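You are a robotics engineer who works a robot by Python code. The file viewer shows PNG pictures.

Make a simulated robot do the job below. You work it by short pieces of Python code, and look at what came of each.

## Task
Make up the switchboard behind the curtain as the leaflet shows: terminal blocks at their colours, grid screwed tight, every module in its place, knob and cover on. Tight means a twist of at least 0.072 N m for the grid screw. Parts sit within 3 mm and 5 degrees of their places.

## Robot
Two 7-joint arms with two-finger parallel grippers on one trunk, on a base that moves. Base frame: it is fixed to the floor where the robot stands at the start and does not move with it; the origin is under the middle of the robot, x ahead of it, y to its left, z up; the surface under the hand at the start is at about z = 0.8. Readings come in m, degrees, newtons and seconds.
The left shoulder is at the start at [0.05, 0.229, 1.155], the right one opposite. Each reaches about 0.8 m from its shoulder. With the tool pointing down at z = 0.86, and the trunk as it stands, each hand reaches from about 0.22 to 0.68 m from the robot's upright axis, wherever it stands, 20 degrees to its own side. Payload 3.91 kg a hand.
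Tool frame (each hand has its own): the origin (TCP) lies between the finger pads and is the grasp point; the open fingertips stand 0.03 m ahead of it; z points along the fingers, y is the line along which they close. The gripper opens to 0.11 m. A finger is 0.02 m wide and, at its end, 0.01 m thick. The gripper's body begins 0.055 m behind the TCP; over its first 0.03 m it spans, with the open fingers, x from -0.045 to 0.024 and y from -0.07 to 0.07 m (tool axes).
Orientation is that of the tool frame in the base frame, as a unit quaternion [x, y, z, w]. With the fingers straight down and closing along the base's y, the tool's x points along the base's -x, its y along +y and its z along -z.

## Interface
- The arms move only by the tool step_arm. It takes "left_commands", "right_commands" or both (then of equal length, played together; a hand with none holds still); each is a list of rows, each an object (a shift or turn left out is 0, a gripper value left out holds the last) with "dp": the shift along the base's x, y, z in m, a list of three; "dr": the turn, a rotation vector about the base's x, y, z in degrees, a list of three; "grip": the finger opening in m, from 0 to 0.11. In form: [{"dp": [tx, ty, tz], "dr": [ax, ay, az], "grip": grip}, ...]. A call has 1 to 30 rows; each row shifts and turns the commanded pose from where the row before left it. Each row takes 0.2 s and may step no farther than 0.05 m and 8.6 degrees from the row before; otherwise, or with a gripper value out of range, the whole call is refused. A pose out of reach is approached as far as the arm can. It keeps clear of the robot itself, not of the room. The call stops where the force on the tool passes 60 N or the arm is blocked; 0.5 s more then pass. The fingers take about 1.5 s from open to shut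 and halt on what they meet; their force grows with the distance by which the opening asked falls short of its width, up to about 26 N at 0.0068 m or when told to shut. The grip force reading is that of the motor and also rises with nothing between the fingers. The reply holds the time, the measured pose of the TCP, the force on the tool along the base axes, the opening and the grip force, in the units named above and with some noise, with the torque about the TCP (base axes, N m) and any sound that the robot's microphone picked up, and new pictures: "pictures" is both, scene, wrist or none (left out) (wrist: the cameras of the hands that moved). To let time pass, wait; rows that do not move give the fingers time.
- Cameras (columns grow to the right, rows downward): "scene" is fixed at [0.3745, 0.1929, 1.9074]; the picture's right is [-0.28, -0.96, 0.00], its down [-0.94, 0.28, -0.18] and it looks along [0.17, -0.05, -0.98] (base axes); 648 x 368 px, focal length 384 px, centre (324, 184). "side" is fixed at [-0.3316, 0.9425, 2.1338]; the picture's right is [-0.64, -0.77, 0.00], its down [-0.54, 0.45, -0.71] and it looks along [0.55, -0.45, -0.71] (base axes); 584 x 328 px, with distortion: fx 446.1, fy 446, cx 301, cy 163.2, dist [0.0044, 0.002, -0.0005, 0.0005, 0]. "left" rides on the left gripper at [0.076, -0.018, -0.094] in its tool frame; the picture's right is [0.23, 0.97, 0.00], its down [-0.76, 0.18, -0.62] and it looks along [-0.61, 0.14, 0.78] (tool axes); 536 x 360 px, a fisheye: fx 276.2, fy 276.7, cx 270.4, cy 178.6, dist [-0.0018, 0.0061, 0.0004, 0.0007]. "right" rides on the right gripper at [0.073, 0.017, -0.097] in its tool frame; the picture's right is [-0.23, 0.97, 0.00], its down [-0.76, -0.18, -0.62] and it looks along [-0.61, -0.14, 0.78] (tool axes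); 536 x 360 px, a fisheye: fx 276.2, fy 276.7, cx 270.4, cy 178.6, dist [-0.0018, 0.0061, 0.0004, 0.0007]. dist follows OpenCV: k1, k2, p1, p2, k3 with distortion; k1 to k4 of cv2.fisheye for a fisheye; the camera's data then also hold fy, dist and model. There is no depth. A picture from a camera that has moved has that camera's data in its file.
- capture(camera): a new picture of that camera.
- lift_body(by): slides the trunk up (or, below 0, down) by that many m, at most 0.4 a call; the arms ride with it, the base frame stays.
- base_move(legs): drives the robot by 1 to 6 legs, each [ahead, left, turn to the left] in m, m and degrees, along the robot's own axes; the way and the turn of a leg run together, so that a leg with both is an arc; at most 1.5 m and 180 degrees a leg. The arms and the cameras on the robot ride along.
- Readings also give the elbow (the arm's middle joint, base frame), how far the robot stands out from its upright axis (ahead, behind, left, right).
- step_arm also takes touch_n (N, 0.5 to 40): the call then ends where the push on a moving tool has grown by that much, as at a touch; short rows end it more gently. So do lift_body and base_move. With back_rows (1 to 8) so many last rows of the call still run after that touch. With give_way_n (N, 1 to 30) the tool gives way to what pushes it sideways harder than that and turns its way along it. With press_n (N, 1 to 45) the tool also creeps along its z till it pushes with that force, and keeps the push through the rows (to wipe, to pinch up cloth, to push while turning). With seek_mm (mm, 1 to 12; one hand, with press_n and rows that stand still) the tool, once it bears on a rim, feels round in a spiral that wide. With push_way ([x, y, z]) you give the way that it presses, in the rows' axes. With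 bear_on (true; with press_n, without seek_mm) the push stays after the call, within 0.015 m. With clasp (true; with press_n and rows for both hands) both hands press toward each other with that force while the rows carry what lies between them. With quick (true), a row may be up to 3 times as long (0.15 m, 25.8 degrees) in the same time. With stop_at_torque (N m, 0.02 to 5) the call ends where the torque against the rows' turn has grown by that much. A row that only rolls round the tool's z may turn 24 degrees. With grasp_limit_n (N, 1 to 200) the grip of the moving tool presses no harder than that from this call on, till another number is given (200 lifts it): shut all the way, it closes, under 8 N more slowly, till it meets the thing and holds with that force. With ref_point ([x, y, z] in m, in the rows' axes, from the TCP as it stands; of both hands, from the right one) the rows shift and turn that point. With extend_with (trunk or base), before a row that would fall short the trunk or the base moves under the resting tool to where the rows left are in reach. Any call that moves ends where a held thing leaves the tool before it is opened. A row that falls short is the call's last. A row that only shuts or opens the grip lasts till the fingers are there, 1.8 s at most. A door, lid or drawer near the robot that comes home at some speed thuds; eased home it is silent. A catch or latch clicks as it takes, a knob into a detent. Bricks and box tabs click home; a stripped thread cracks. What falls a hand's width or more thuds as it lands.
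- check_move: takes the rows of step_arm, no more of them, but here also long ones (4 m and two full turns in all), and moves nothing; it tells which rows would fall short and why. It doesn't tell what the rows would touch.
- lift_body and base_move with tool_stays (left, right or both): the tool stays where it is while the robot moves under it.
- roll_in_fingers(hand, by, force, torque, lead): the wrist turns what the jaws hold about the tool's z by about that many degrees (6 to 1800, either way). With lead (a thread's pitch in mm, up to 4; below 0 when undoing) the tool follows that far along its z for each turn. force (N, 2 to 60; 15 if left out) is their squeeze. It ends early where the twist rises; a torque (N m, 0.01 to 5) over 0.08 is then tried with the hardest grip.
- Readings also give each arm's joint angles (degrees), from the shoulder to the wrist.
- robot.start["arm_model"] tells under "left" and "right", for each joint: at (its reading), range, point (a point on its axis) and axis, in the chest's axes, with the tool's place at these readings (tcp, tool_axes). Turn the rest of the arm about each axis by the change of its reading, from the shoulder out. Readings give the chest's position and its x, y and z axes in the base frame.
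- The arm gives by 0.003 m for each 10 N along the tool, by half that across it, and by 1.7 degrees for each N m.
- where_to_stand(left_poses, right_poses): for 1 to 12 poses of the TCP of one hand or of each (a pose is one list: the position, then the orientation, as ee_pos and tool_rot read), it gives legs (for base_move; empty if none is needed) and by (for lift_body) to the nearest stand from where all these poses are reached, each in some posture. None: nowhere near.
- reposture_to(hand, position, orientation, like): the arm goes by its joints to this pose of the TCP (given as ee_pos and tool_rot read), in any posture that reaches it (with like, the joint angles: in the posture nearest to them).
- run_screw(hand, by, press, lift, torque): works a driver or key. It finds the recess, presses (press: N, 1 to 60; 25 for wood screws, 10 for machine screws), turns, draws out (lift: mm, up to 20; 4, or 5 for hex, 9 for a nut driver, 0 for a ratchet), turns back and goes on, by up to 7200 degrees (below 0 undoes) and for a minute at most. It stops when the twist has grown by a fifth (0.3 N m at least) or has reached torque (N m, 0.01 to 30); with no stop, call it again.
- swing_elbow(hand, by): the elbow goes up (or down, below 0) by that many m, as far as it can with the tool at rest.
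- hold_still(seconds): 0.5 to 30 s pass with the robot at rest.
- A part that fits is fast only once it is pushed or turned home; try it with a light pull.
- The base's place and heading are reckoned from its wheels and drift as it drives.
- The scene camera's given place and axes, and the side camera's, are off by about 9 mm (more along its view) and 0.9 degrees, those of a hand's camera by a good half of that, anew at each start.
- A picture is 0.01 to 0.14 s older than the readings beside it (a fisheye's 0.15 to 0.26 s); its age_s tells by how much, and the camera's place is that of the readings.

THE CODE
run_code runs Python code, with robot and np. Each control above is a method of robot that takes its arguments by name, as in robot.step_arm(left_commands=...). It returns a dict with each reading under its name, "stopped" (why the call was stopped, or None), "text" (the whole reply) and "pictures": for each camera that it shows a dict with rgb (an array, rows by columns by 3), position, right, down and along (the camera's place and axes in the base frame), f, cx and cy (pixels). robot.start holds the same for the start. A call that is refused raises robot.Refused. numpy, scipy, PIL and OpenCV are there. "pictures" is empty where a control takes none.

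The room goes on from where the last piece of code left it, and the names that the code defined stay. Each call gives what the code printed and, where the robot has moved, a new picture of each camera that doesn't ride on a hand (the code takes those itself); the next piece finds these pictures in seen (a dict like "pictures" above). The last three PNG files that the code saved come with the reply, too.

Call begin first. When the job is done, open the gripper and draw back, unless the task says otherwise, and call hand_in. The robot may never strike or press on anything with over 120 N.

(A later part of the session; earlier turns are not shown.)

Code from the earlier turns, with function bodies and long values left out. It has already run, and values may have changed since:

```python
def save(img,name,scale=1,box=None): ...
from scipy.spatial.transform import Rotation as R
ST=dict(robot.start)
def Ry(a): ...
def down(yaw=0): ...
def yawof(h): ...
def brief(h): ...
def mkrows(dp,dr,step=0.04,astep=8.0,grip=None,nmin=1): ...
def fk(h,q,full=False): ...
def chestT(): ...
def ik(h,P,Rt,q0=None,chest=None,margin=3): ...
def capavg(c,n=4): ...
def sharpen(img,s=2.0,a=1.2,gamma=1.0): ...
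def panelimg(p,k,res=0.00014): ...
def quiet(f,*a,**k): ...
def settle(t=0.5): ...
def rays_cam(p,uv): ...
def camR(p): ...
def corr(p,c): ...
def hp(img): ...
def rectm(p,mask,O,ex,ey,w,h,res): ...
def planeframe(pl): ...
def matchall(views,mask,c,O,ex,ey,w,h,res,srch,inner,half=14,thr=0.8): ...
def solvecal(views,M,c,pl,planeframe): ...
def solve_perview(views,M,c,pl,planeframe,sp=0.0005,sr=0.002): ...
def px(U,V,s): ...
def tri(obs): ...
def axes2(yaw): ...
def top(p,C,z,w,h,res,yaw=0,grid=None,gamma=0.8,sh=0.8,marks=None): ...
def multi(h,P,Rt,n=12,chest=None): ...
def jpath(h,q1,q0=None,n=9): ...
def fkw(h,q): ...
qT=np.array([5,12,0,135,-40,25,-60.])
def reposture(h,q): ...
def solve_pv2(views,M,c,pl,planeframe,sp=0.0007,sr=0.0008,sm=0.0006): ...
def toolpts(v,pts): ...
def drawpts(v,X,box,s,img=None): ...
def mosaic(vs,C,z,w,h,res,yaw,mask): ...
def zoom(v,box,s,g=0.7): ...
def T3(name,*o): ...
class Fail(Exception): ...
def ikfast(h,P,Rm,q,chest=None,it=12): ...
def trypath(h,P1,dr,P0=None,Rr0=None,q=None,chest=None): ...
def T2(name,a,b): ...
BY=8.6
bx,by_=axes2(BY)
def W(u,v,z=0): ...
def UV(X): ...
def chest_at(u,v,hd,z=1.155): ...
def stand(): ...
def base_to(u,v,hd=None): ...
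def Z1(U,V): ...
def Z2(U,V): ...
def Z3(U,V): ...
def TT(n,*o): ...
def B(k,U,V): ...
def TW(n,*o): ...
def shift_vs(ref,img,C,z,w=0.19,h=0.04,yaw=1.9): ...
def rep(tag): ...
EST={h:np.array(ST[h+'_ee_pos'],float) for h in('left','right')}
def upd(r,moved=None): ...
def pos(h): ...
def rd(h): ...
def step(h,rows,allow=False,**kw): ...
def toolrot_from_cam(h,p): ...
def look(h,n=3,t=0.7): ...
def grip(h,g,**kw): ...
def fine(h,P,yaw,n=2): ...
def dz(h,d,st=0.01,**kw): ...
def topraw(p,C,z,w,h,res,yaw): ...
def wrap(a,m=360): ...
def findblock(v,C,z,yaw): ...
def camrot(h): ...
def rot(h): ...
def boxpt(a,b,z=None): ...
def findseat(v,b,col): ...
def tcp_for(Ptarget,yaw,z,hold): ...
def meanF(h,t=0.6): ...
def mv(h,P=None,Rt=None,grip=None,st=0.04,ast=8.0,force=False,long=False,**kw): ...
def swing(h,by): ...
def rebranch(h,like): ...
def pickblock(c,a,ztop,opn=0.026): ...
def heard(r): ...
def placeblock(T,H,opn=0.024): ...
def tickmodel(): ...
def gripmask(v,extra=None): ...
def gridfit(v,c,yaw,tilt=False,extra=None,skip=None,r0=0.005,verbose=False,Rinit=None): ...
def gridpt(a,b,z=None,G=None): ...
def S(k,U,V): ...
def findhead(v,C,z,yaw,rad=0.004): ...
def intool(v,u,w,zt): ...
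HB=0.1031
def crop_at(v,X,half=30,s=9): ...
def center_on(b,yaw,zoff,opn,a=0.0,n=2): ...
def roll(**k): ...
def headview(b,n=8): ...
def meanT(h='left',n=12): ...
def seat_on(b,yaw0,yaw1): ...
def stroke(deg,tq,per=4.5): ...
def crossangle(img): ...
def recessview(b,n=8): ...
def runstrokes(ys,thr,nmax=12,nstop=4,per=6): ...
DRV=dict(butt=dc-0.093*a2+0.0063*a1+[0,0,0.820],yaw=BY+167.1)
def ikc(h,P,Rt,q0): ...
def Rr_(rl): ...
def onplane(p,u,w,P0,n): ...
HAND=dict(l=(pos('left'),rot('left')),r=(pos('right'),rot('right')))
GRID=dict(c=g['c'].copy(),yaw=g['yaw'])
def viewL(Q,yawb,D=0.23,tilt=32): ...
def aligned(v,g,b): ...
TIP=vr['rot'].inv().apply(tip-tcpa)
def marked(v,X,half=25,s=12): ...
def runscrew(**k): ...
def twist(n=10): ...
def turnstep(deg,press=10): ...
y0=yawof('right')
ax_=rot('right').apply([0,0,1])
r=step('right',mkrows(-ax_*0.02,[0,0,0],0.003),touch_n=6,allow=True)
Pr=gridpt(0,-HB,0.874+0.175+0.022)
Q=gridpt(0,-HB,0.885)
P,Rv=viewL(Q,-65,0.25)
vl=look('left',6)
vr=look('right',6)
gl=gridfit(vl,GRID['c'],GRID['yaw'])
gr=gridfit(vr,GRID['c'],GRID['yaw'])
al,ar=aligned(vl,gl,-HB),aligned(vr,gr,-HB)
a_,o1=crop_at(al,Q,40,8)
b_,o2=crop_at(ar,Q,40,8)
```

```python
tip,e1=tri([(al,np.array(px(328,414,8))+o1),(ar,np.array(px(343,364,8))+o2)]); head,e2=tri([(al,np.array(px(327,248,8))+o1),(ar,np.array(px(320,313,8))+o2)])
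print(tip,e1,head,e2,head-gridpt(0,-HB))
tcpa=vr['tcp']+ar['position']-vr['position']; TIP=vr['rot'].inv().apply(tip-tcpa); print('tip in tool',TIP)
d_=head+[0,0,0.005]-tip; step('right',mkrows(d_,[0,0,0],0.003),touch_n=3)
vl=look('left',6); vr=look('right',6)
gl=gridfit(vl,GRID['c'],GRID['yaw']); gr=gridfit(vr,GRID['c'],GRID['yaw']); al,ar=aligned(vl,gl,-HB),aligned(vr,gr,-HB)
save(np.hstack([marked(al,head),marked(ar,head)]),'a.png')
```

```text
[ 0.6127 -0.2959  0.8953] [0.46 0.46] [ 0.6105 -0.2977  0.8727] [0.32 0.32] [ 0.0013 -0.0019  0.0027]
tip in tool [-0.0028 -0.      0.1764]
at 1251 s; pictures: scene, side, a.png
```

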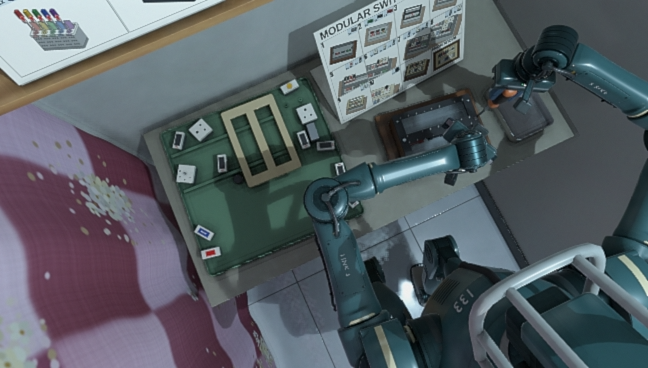

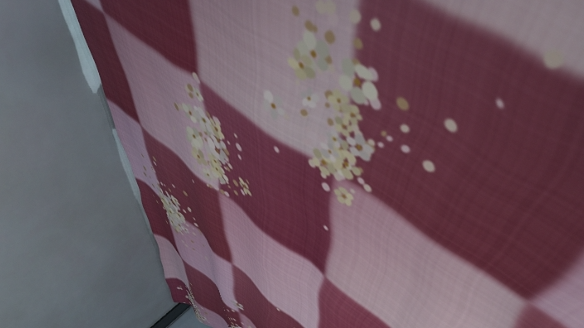

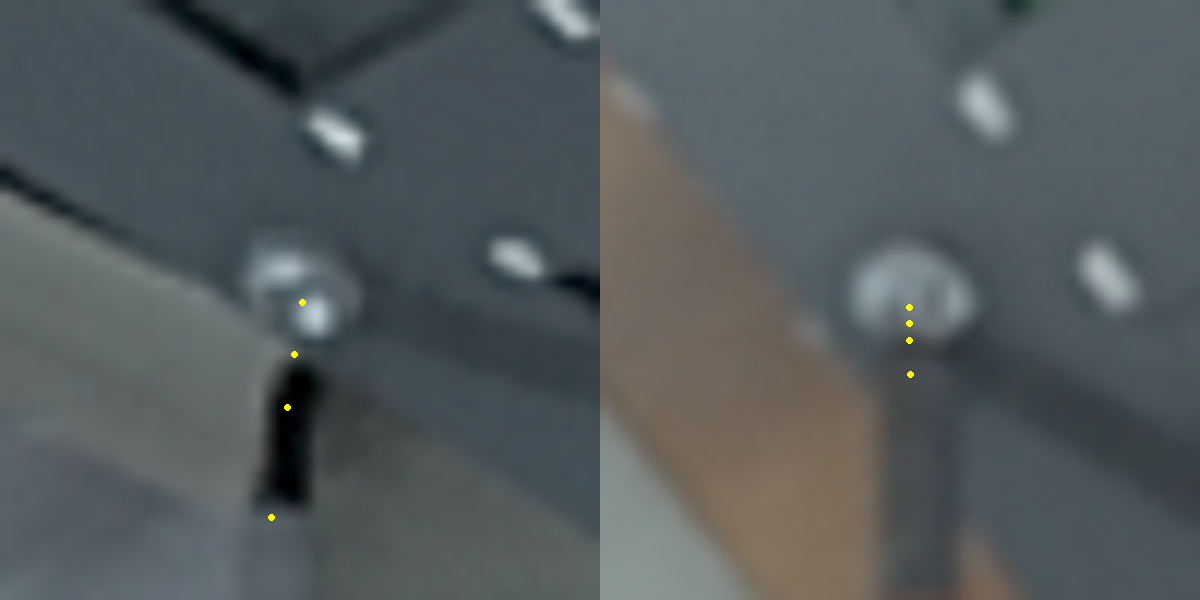

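```python
step('right',[{'dp':[float(x) for x in W(-0.0005,-0.0005)]}])
mv('left',pos('left')+by_*0.09+np.array([0,0,0.01]))
r=runscrew(by=180,press=10,lift=4,torque=0.10); print(r['stopped'])
vl=look('left',4); vr=look('right',4)
save(np.hstack([marked(vl,head),marked(vr,head)]),'a.png')
if r['stopped'] and 'twist' in r['stopped']:
    r=robot.step_arm(right_commands=[{}]*6,press_n=10,bear_on=True); upd(r); EST['right']=rd('right'); print(brief('right'),twist())
    y0=yawof('right')
    for i in range(12):
        ex,t1=turnstep(1.2); tw,F_=twist(8); print(round(wrap(y0-yawof('right')),1),'at end',round(t1,3),'mean',round(tw,3),np.round(F_,1),round(rd('right')[2],4),ex)
        if tw>0.092 or ex: break
```

```text
>> turned: 4.0
right p=[ 0.6066 -0.2953  1.0462] yaw=-78.2 z=[ 0.01   0.007 -1.   ] F=[0.8, 0.3, -0.8] T=[0.01, -0.06, -0.03] gap=0.0292 gf=26.7 t=1272.6 [95.7, 46.0, -82.1, 93.2, -85.5, 100.9, -53.0]
the twist has grown
right p=[ 0.6064 -0.2948  1.0462] yaw=-78.2 z=[ 0.011  0.005 -1.   ] F=[-1.4, 0.0, 9.7] T=[-0.14, 0.1, 0.02] gap=0.0292 gf=25.9 t=1275.3 (np.float64(-0.0006478649098186675), array([-0.694, -0.506,  9.033]))
1.1 at end 0.033 mean 0.015 [-1.1 -0.4  9.1] 1.0458 []
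2.4 at end 0.093 mean 0.041 [-0.8 -0.4  9.1] 1.0464 []
3.6 at end 0.171 mean 0.054 [-1.2 -0.2  9. ] 1.0464 []
4.6 at end 0.091 mean 0.063 [-1.  -0.3  9.2] 1.046 []
5.7 at end 0.111 mean 0.051 [-0.9 -0.3  9.1] 1.0459 []
7.3 at end 0.102 mean 0.044 [-0.6 -0.3  8.9] 1.0464 []
8.3 at end 0.104 mean 0.079 [-0.5 -0.5  8.9] 1.0464 []
9.7 at end 0.133 mean 0.077 [-0.9 -0.2  9.1] 1.0453 []
10.6 at end 0.122 mean 0.061 [-1.1 -0.2  9.1] 1.0453 []
12.0 at end 0.162 mean 0.042 [-1.1 -0.3  9.2] 1.0453 []
13.0 at end 0.052 mean 0.032 [-1.2 -0.3  9.1] 1.0453 []
14.3 at end 0.041 mean 0.067 [-0.7 -0.   8.8] 1.0472 []
at 1340 s; pictures: scene, side, a.png
```

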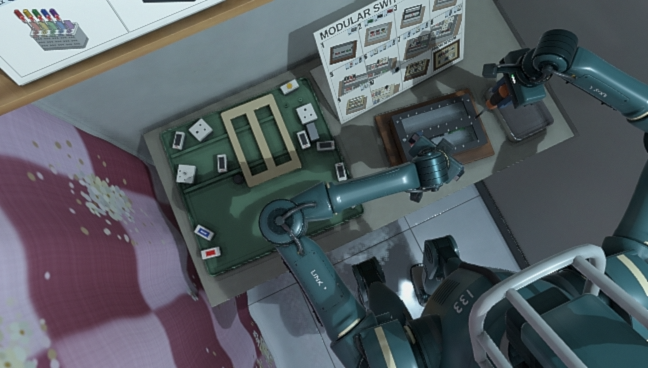

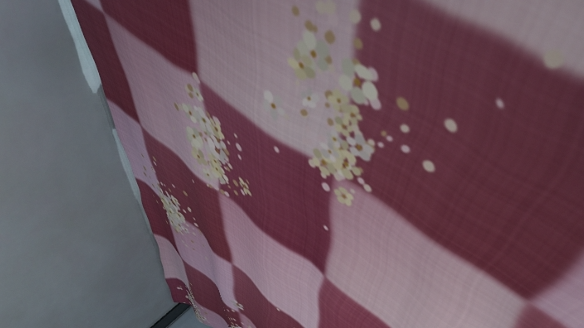

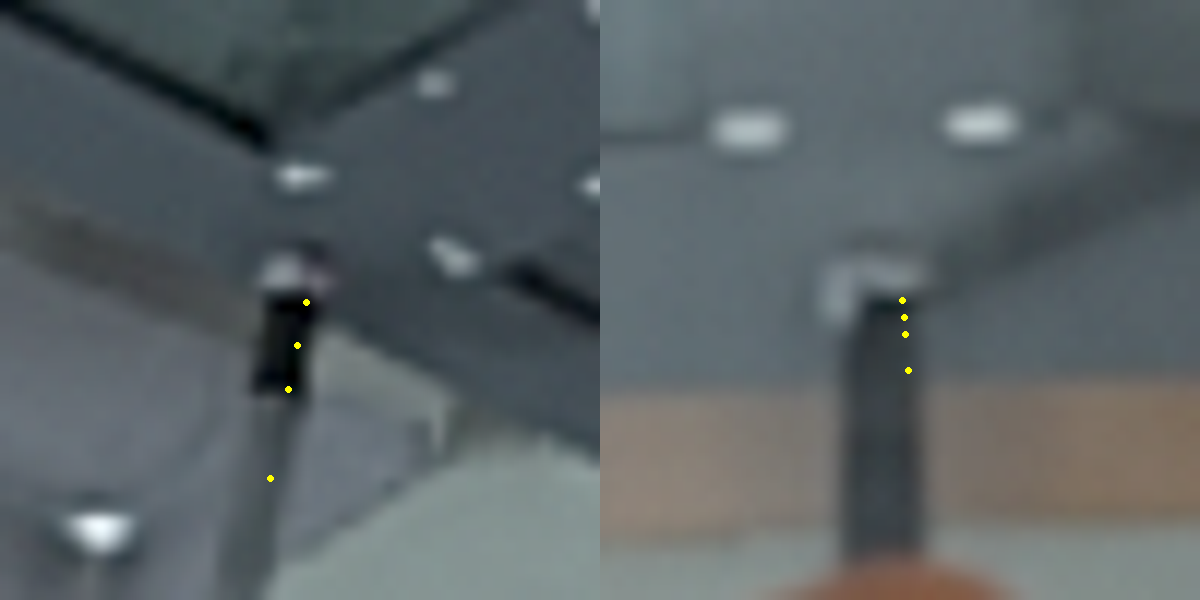

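```python
def slowturn(deg,thr,per=0.8,press=10):
    ax_=rot('right').apply(TIP/np.linalg.norm(TIP)); y0=yawof('right'); n=int(deg/per)
    r=robot.step_arm(right_commands=[{'dr':[float(x) for x in ax_*per]}]*n,press_n=press,bear_on=True,stop_at_torque=thr); upd(r); EST['right']=rd('right')
    ex=[l[:75] for l in r['text'].split('\n') if l.startswith(('heard','stopped'))]
    print('thr',thr,'turned',round(wrap(y0-yawof('right')),1),'twist at end',round(-np.array(r['right_wrist_torque'])@ax_,3),r['right_contact_force'],rd('right')[2],ex); return r
print(twist(10))
for i in range(3):
    r=slowturn(12,0.11); print('   then',round(twist(6)[0],3))
    if not r['stopped']: break
vl=look('left',4); save(marked(vl,head),'a.png')
```

```text
(np.float64(0.07659087768933813), array([-0.86 , -0.074,  8.901]))
thr 0.11 turned 7.6 twist at end 0.009 [-0.2, 0.3, 0.4] 1.0453 ['stopped in row 12 (right hand): the torque grew by the amount asked; the co']
   then 0.025
thr 0.11 turned 1.2 twist at end 0.001 [-0.2, 0.4, -0.2] 1.0453 ['stopped in row 3 (right hand): the torque grew by the amount asked; the com']
   then 0.053
thr 0.11 turned 1.9 twist at end 0.002 [-0.5, 0.2, -0.4] 1.0462 ['stopped in row 5 (right hand): the torque grew by the amount asked; the com']
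   then 0.027
at 1362 s; pictures: scene, side, a.png
```

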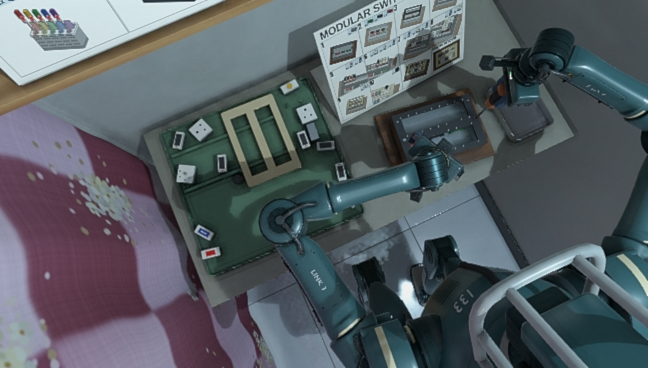

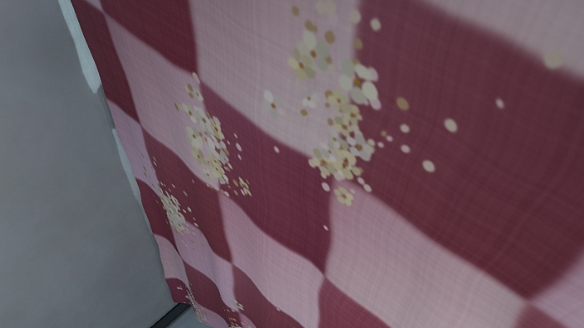

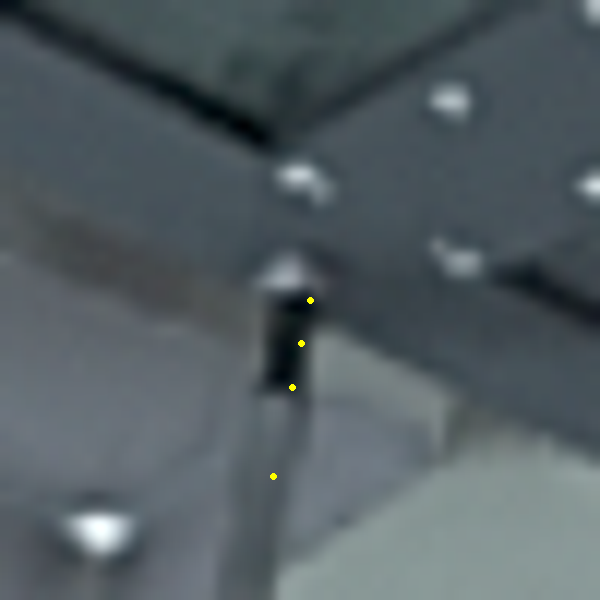

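```python
ax_=rot('right').apply([0,0,1])
step('right',[{'dr':[float(x) for x in -ax_*1.0]}])
r=step('right',mkrows(-ax_*0.02,[0,0,0],0.003),touch_n=6,allow=True); dz('right',0.04,st=0.02); print(brief('right'))
mv('left',W(0.50,0.0,1.06),down(BY-10)*Ry(-10)); print(ST['left_joint angles'])
mv('left',W(0.50,0.22,1.12),down(BY+80)); print(ST['left_joint angles'],UV(ST['left_elbow']))
mv('right',W(0.55,-0.22,1.11),down(BY),st=0.03)
mv('right',W(0.52,-0.17,1.11),R.from_rotvec(-bx*np.radians(55))*Rr_(90),st=0.03,ast=6); print(ST['right_joint angles'],UV(ST['right_elbow']))
mv('right',W(0.50,-0.12,1.08),R.from_rotvec(-bx*np.radians(25))*Rr_(90),st=0.03,ast=6); print(ST['right_joint angles'],UV(ST['right_elbow']))
mv('right',HAND['r'][0]-by_*0.08,HAND['r'][1],st=0.03,ast=6); print(ST['right_joint angles'],UV(ST['right_elbow']))
zl=HAND['l'][1].apply([0,0,1])
mv('left',HAND['l'][0]-zl*0.075,HAND['l'][1],grip=0.06)
mv('right',HAND['r'][0],HAND['r'][1],st=0.02); fine('right',*HAND['r']); fine('left',HAND['l'][0]-zl*0.07,HAND['l'][1])
vl=look('left'); vr=look('right')
save(np.hstack([zoom(vl,(170,0,370,220),3),zoom(vr,(170,0,370,220),3)]),'b.png')
```

```text
right p=[ 0.6097 -0.2937  1.1062] yaw=-102.2 z=[ 0.009  0.    -1.   ] F=[0.9, 0.5, -1.6] T=[0.01, -0.02, 0.0] gap=0.0292 gf=26.1 t=1365.7
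[98.9, 44.1, -81.6, 122.9, -86.4, 96.2, -103.4]
[106.5, 76.0, -78.4, 113.7, -73.8, 113.5, -50.6] [0.3072 0.4161 1.1867]
[91.6, 34.7, -71.6, 101.5, -67.7, 77.8, -119.0] [ 0.3613 -0.5145  1.1675]
[69.6, 38.5, -64.1, 110.5, -64.4, 51.6, -128.7] [ 0.3356 -0.5313  1.0732]
[49.7, 33.0, -57.6, 106.3, -54.1, 42.7, -152.4] [ 0.307  -0.5007  0.9876]
at 1385 s; pictures: scene, side, b.png
```

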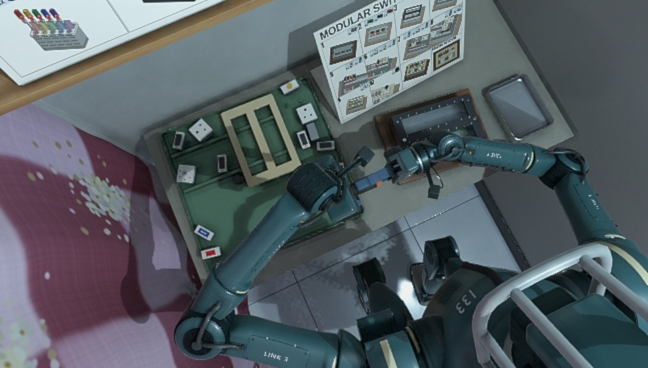

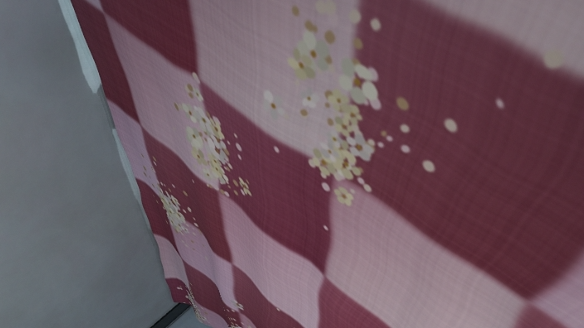

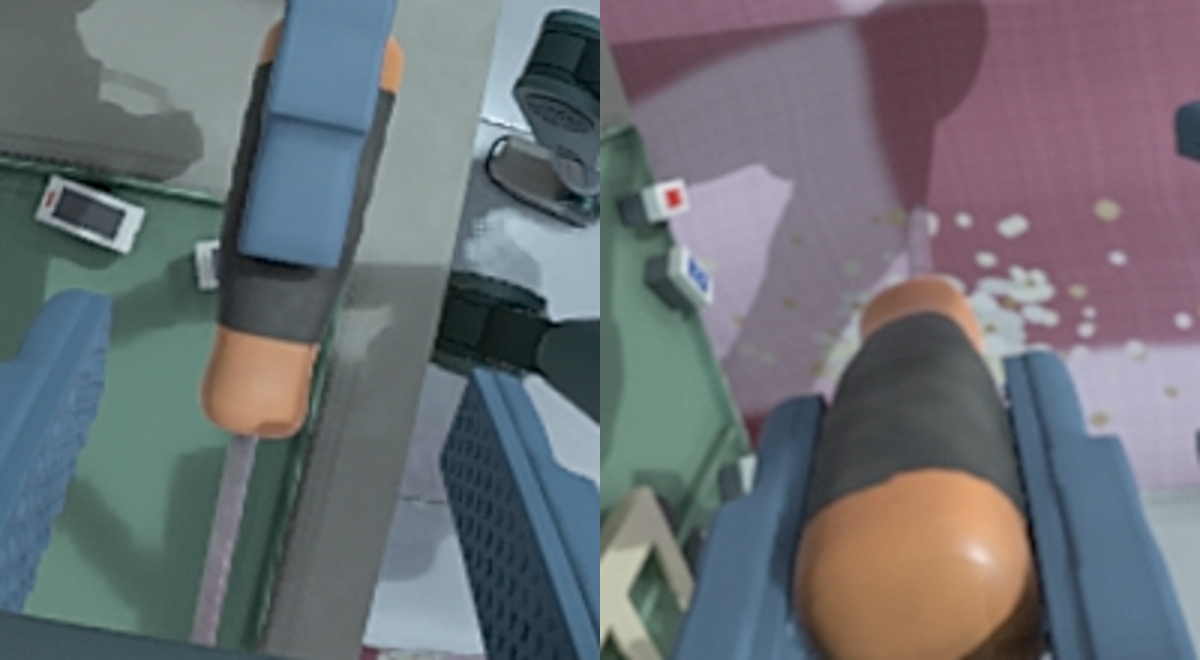

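```python
print(HAND, DRV)
print(pos('left'),pos('right'))
print(rot('left'),rot('right'))
print(ST.keys())
brief('left');brief('right')
v=look('left',2); save(v['rgb'],'l.png',2)
```

```text
{'l': (array([0.49  , 0.1005, 1.0569]), Rotation.from_matrix(array([[ 0.1376, -0.9889,  0.0565],
                            [-0.9307, -0.1487, -0.3342],
                            [ 0.3389, -0.0066, -0.9408]]))), 'r': (array([0.497 , 0.0634, 1.041 ]), Rotation.from_matrix(array([[-0.9877, -0.0142, -0.156 ],
                            [-0.1566,  0.0691,  0.9852],
                            [-0.0032,  0.9975, -0.0704]])))} {'butt': array([0.6211, 0.4192, 0.82  ]), 'yaw': 175.7, 'grip': array([0.5612, 0.4237, 0.818 ]), 'tcp': array([0.5545, 0.4235, 0.8364]), 'R': Rotation.from_matrix(array([[ 0.9366, -0.0691,  0.3435],
                            [-0.0627, -0.9976, -0.0296],
                            [ 0.3447,  0.0062, -0.9387]]))}
[0.4859 0.1242 1.1226] [0.4968 0.0629 1.0407]
Rotation.from_matrix(array([[ 0.1308, -0.99  ,  0.0532],
                            [-0.9293, -0.1411, -0.3414],
                            [ 0.3455, -0.0048, -0.9384]])) Rotation.from_matrix(array([[-0.9877, -0.0155, -0.1556],
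                            [-0.1563,  0.0668,  0.9854],
                            [-0.0049,  0.9976, -0.0685]]))
dict_keys(['stopped', 'text', 'time_s', 'left_ee_pos', 'left_tool_rot', 'left_contact_force', 'left_wrist_torque', 'left_finger_gap', 'left_gripper_force', 'left_joint angles', 'left_elbow', 'right_ee_pos', 'right_tool_rot', 'right_contact_force', 'right_wrist_torque', 'right_finger_gap', 'right_gripper_force', 'right_joint angles', 'right_elbow', 'trunk travel left (down, up)', 'robot x, y, heading', 'stands out', 'chest position', 'chest axes', 'pictures', 'arm_model', "right joints allow a turn about the tool's z of", 'left_mean force', 'right_mean force', "left joints allow a turn about the tool's z of", 'left hand out of reach, approached as far as the arm can', 'stopped in row 5 (left hand)', 'stopped in row 4 (left hand)', 'the left tool went since the first touch', 'heard', 'stopped in row 3 (left hand)', 'stopped in row 8 (left hand)', 'stopped in row 6 (left hand)', 'stopped in row 9 (left hand)', 'stopped in row 11 (left hand)', 'fingers rolled', 'strokes', 'stopped in row 2 (left hand)', 'stopped in row 12 (left hand)', 'turned', 'right_still pressing with', 'stopped in row 12 (right hand)', 'stopped in row 3 (right hand)', 'stopped in row 5 (right hand)'])
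at 1386 s; pictures: scene, side, l.png
```

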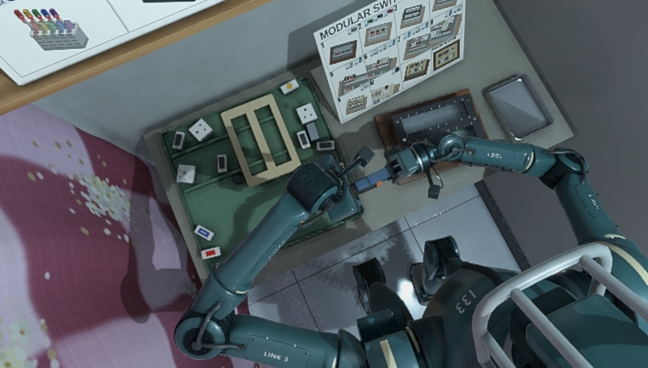

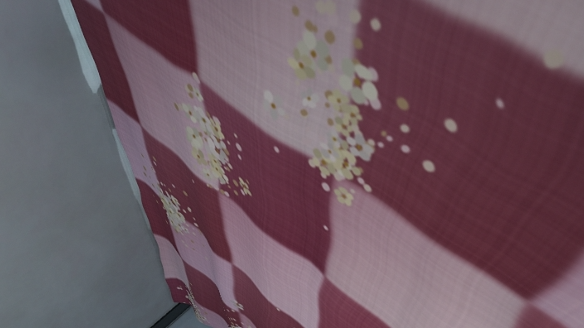

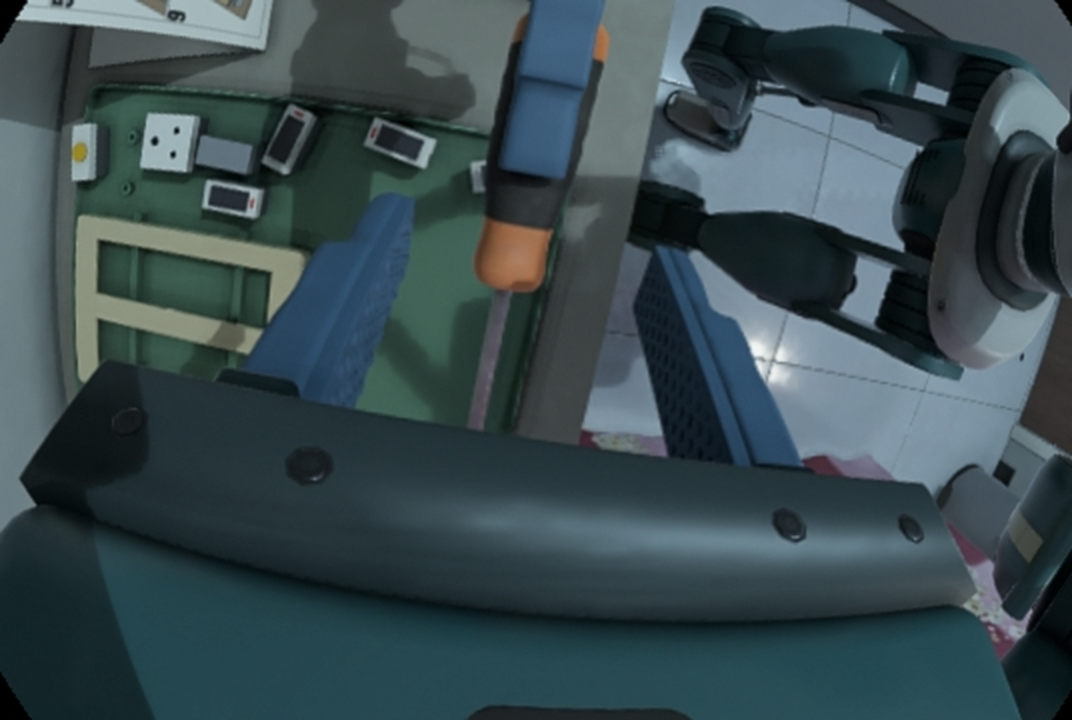

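```python
r=mv('left',HAND['l'][0],HAND['l'][1],st=0.01,touch_n=3,allow=True)
print(ST['stopped'],pos('left')-HAND['l'][0])
if not ST['stopped']:
    grip('left',0)
    print(ST['left_finger_gap'],ST['left_gripper_force'],ST['left_contact_force'],ST['right_contact_force'])
v=look('left',2); save(v['rgb'],'l.png',2)
```

```text
None [ 0.      0.0004 -0.    ]
0.0321 25.5 [-0.1, 0.3, -0.1] [1.4, -0.5, -1.0]
at 1390 s; pictures: scene, side, l.png
```

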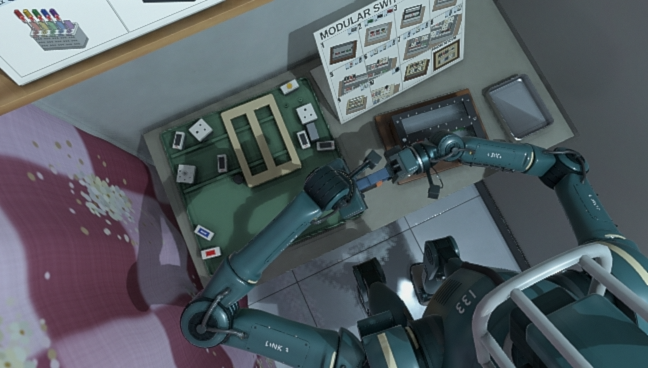

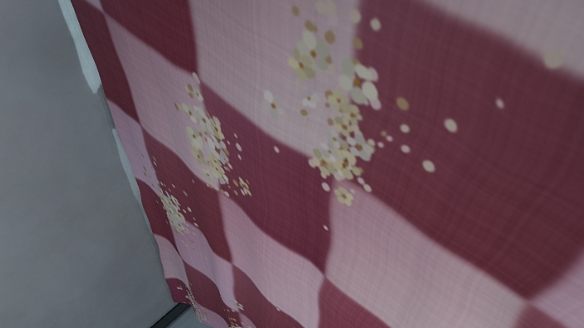

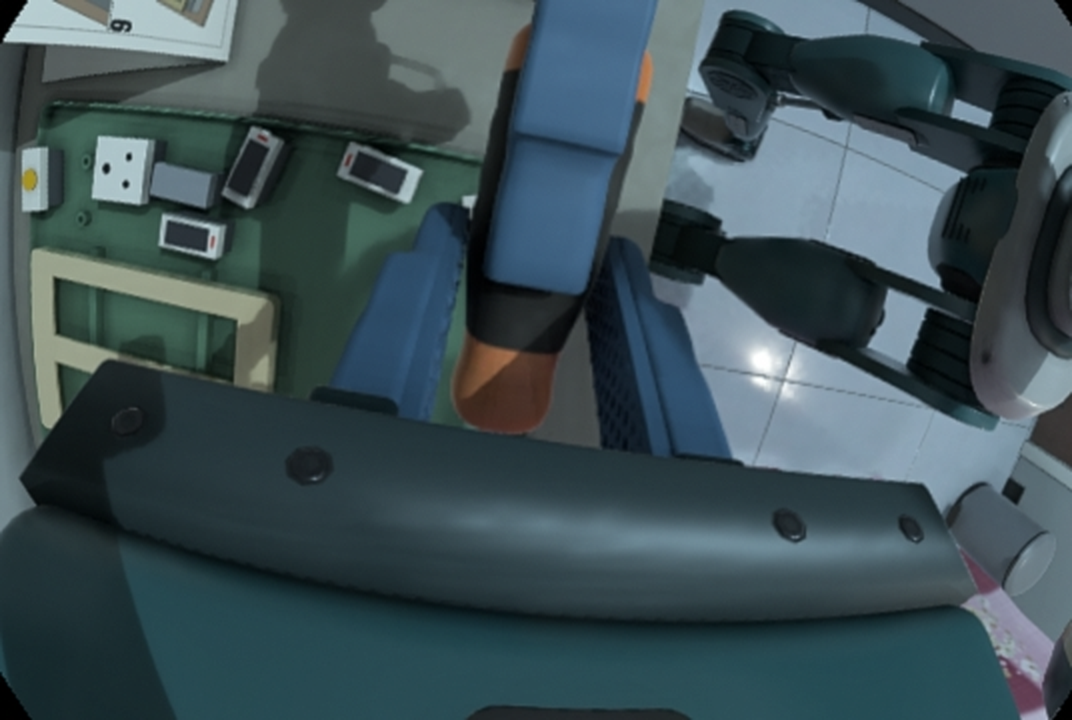

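```python
grip('right',0.056)
print(ST['right_finger_gap'],ST['left_finger_gap'],ST['left_contact_force'],ST['right_contact_force'])
zr=rot('right').as_matrix()[:,2]
mv('right',pos('right')-zr*0.03,rot('right'),st=0.01,touch_n=3)
mv('right',pos('right')-zr*0.07,rot('right'),st=0.02)
print(pos('right'),ST['right_elbow'],UV(np.array(ST['right_elbow'])),ST['right_joint angles'])
v=look('left',2); save(v['rgb'],'l.png',2)
```

```text
0.056 0.0318 [-0.3, 0.2, 0.2] [-0.3, -0.2, -0.9]
[ 0.5125 -0.0346  1.0469] [0.3722, -0.4617, 0.9913] [ 0.299  -0.5122  0.9913] [48.0, 35.0, -55.2, 106.5, -52.4, 45.1, -154.3]
at 1395 s; pictures: scene, side, l.png
```

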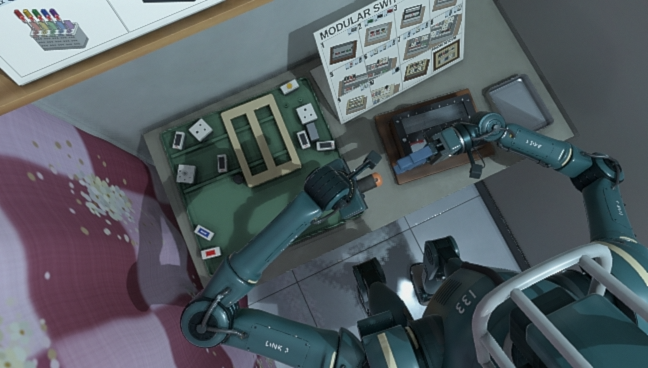

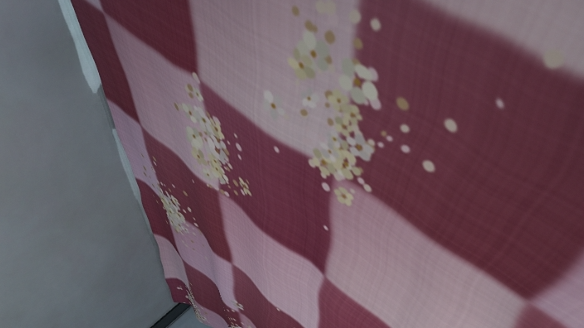

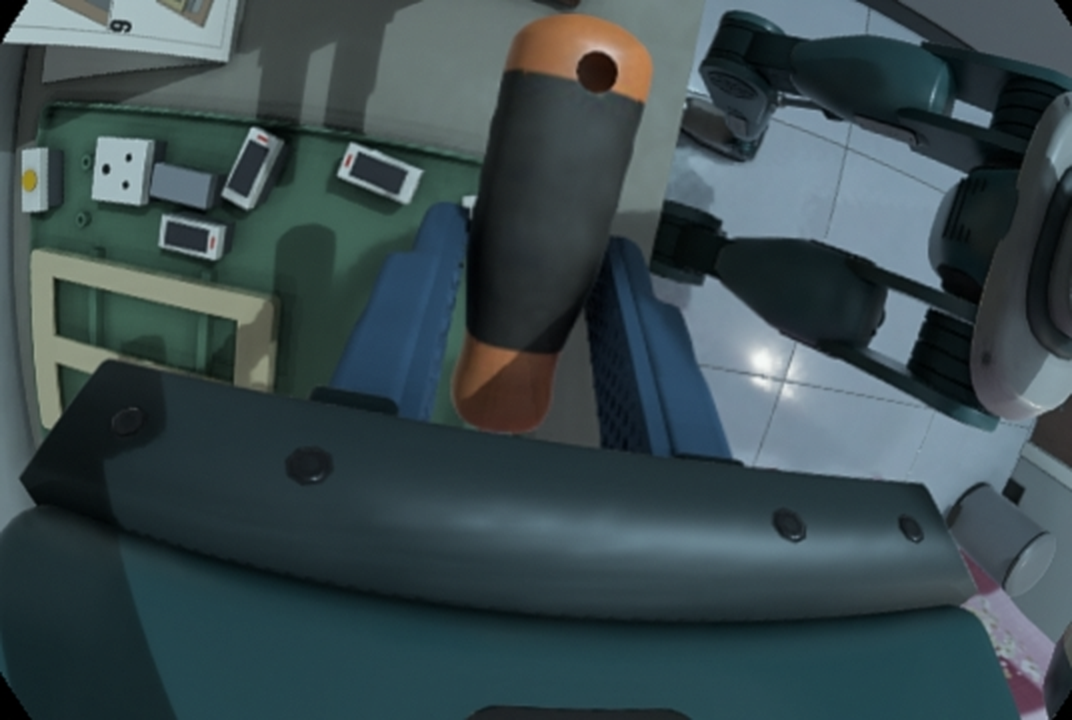

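```python
mv('left',W(0.55,0.2,1.03),down(BY+130)*Ry(20))
print(ST['left_joint angles'],UV(np.array(ST['left_elbow'])))
mv('left',DRV['tcp']+[0,0,0.08],DRV['R'])
print(ST['left_joint angles'],UV(np.array(ST['left_elbow'])),ST['left_finger_gap'])
v=look('left',2); save(v['rgb'],'l.png',2)
```

```text
[90.3, 83.6, -80.7, 117.3, -82.8, 78.7, -8.0] [0.2741 0.4311 1.1624]
[76.5, 85.4, -87.6, 96.9, -94.5, 59.4, 7.7] [0.2638 0.4332 1.1504] 0.0318
at 1399 s; pictures: scene, side, l.png
```

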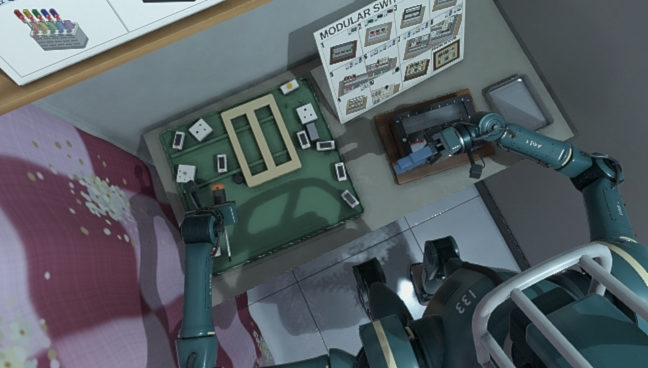

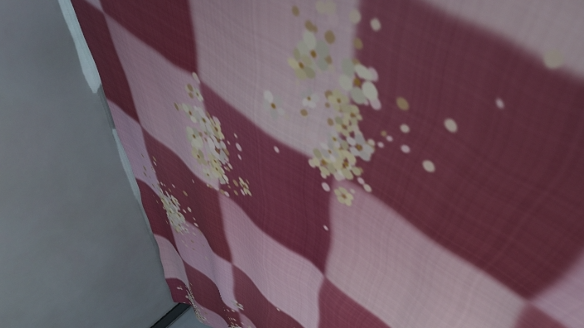

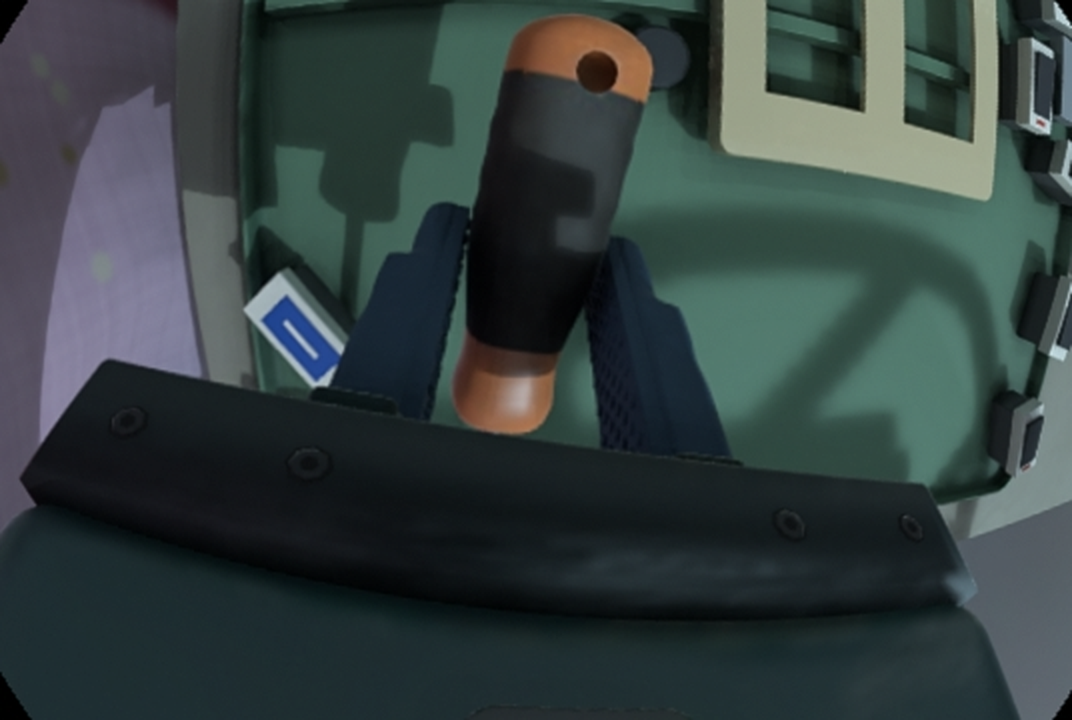

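```python
mv('left',DRV['tcp']+[0,0,0.02],DRV['R'],st=0.02,touch_n=3)
r=dz('left',-0.023,st=0.004,touch_n=2,allow=True)
print(ST['stopped'],pos('left')-DRV['tcp'],ST['left_contact_force'],ST['left_wrist_torque'])
v=look('left',2); save(v['rgb'],'l.png',2)
```

```text
>> stopped in row 6 (left hand): the force on the tool changed by as much as was asked; the commanded pose now lies on the row's line, as far along as the tool got
stopped in row 6 (left hand): the force on the tool changed by as much as was asked; the commanded pose now lies on the row's line, as far along as the tool got [-0.0004 -0.0011  0.0018] [0.2, 0.3, 0.2] [-0.01, 0.02, 0.02]
at 1404 s; pictures: scene, side, l.png
```

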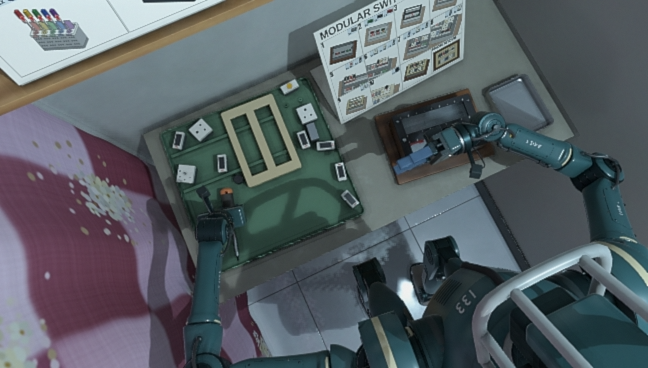

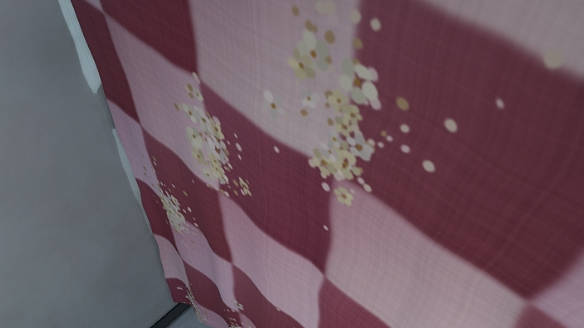

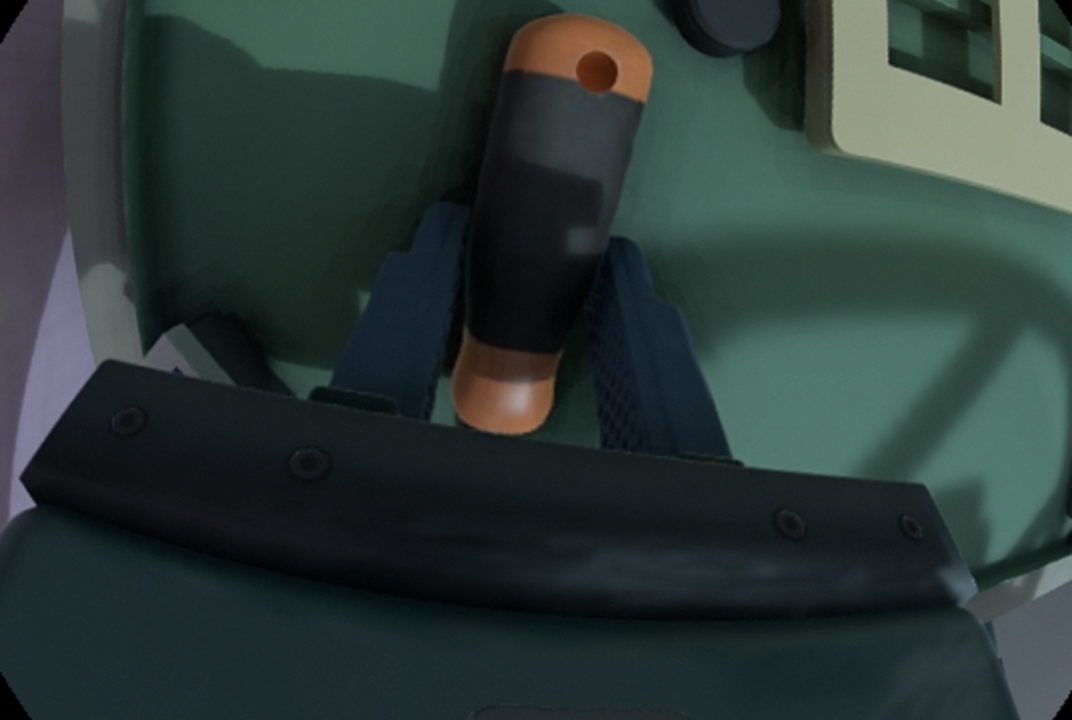

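```python
grip('left',0.038); settle() if False else None
robot.hold_still(seconds=0.7)
grip('left',0.055)
dz('left',0.10,st=0.02)
v=look('left',2); save(v['rgb'],'l.png',2)
print(ST['text'][-300:])
```

```text
4, 45.1, -154.4]
right_elbow: [0.3722, -0.4617, 0.9913]
trunk travel left (down, up): [-0.38, 0.123]
robot x, y, heading: [0.1128, -0.0737, 1.0]
stands out: [0.505, 0.295, 0.59, 0.464]
chest position: [0.111, -0.0699, 1.16]
chest axes: [[0.9999, 0.0154, 0.0], [-0.0154, 0.9999, 0.0], [0.0, 0.0, 1.0]]
at 1408 s; pictures: scene, side, l.png
```

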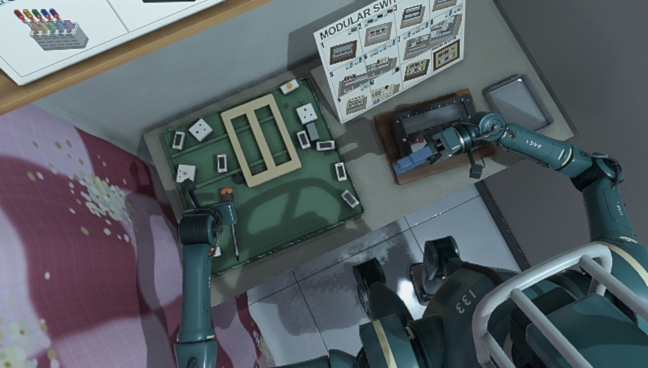

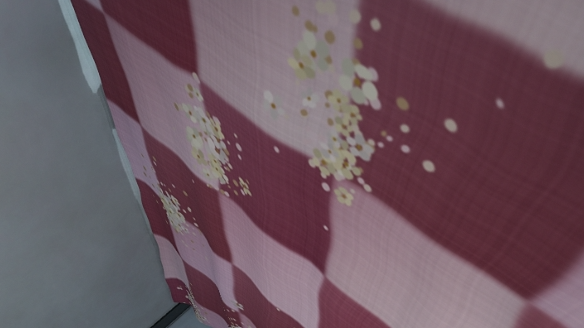

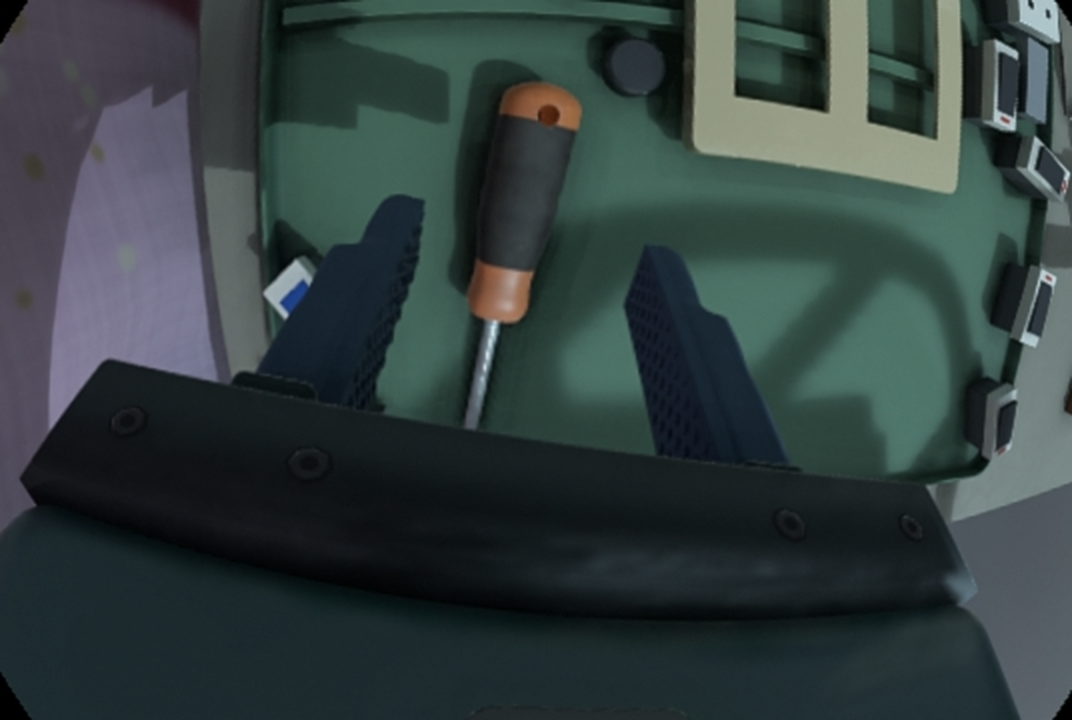

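```python
import inspect
o=fkw('right',qT); print(o)
```

```text
(array([ 0.4833, -0.2316,  1.2294]), Rotation.from_matrix(array([[-0.0279,  0.9421,  0.3343],
                            [-0.8725, -0.1862,  0.4518],
                            [ 0.4878, -0.279 ,  0.8271]])), array([[ 0.1635, -0.2337,  1.16  ],
       [ 0.1645, -0.2981,  1.16  ],
       [ 0.1728, -0.3173,  1.0694],
       [ 0.2119, -0.3618,  0.8596],
       [ 0.2887, -0.3495,  0.9191],
       [ 0.4197, -0.3174,  1.0723],
       [ 0.4381, -0.2925,  1.1178]]))
at 1408 s; pictures: none, as the robot has not moved
```

```python
q0=np.array(ST['right_joint angles']); qTT=np.array(qT,float)
for t in np.linspace(0,1,7):
    P,Rt,pts=fkw('right',q0+(qTT-q0)*t)
    print(round(t,2),UV(P).round(3),Rt.as_matrix()[:,2].round(2),'elbow',UV(pts[3]).round(3),'wrist',UV(pts[5]).round(3))
```

```text
0.0 [ 0.501 -0.111  1.047] [-0.15  0.99 -0.07] elbow [ 0.298 -0.51   0.992] wrist [ 0.502 -0.3    1.06 ]
0.17 [ 0.488 -0.105  1.098] [-0.13  0.98  0.14] elbow [ 0.285 -0.492  0.963] wrist [ 0.484 -0.293  1.07 ]
0.33 [ 0.478 -0.119  1.144] [-0.07  0.94  0.35] elbow [ 0.268 -0.473  0.935] wrist [ 0.466 -0.297  1.079]
0.5 [ 0.472 -0.15   1.183] [0.01 0.85 0.52] elbow [ 0.246 -0.453  0.91 ] wrist [ 0.446 -0.31   1.083]
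0.67 [ 0.465 -0.194  1.21 ] [0.11 0.74 0.66] elbow [ 0.219 -0.432  0.889] wrist [ 0.424 -0.33   1.084]
0.83 [ 0.457 -0.246  1.225] [0.22 0.6  0.77] elbow [ 0.189 -0.411  0.872] wrist [ 0.398 -0.353  1.08 ]
1.0 [ 0.443 -0.301  1.229] [0.33 0.45 0.83] elbow [ 0.155 -0.389  0.86 ] wrist [ 0.368 -0.377  1.072]
at 1408 s; pictures: none, as the robot has not moved
```

```python
for t in np.linspace(0,1,7)[1:]:
    P,Rt,pts=fkw('right',q0+(qTT-q0)*t)
    mv('right',P,Rt,force=True)
    e=np.array(ST['right_elbow'])
    print(round(t,2),ST['right_joint angles'],UV(e).round(3))
    if e[2]-pts[3][2]>0.02:
        swing('right',float(pts[3][2]-e[2]))
    if UV(np.array(ST['right_elbow']))[1]<-0.56: break
print(ST['stands out'])
```

```text
0.17 [44.5, 34.2, -51.2, 111.3, -43.8, 38.3, -143.5] [ 0.29  -0.504  0.982]
0.33 [40.3, 33.6, -45.8, 115.9, -33.9, 32.7, -134.0] [ 0.279 -0.503  0.965]
None [35.1, 28.9, -39.0, 116.0, -45.1, 36.9, -125.4] [ 0.2723 -0.4775  0.9411]
0.5 [29.6, 29.0, -32.8, 121.1, -35.2, 30.3, -116.2] [ 0.247 -0.48   0.929]
0.67 [22.9, 28.3, -25.0, 125.5, -25.0, 26.6, -108.0] [ 0.22  -0.474  0.915]
None [19.6, 20.7, -19.2, 125.5, -41.5, 31.2, -93.9] [ 0.2187 -0.44    0.8904]
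0.83 [13.4, 20.8, -12.0, 130.1, -32.2, 25.3, -84.2] [ 0.189 -0.434  0.88 ]
1.0 [5.4, 18.9, -3.3, 135.0, -22.9, 20.9, -75.6] [ 0.154 -0.426  0.869]
[0.505, 0.295, 0.59, 0.388]
at 1416 s; pictures: scene, side
```

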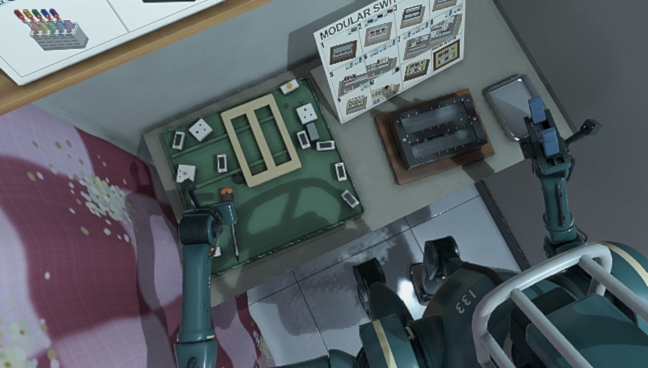

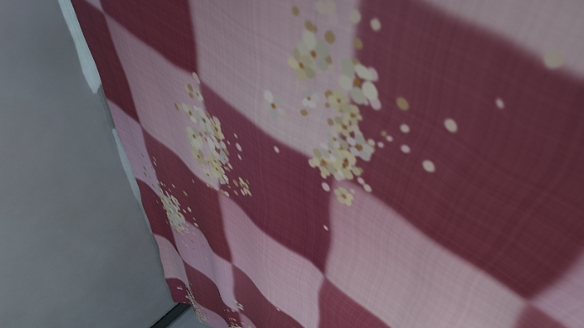

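```python
swing('right',-0.012)
mv('left',W(0.58,0.25,1.02),BY+60)
mv('left',W(0.55,-0.1,1.0),BY+0)
print(ST['left_joint angles'])
base_to(0.098,-0.06,-40)
print(UV(pos('left')),yawof('left'),ST['left_joint angles'])
mv('left',GRID['c']*[1,1,0]+[-0.02,0,0.98],GRID['yaw'])
v=look('left',3); save(v['rgb'],'l.png',2)
G=gridfit(v,GRID['c'],GRID['yaw']); print(G, GRID)
print(ST['left_joint angles'])
```

```text
None [5.1, 13.7, -0.9, 135.0, -36.1, 23.6, -63.5] [ 0.157  -0.3991  0.8611]
[88.8, 22.1, -82.9, 95.4, -90.3, 97.0, -98.9]
stand [  0.0975  -0.056  -40.5   ] None [] [0.496, 0.295, 0.387, 0.356]
[ 0.4698 -0.3124  1.0018] -23.974122986429403 [88.8, 22.1, -82.8, 95.5, -90.3, 97.0, -98.8]
{'c': array([ 0.6069, -0.1911,  0.8696]), 'yaw': np.float64(1.251951243817614), 'tilt': array([0., 0.]), 'n': 26, 'rms': 0.22491523106765496} {'c': array([ 0.6071, -0.1928,  0.87  ]), 'yaw': np.float64(1.1463976819410917)}
[86.5, 31.9, -83.3, 92.3, -92.7, 95.0, -86.9]
at 1427 s; pictures: scene, side, l.png
```

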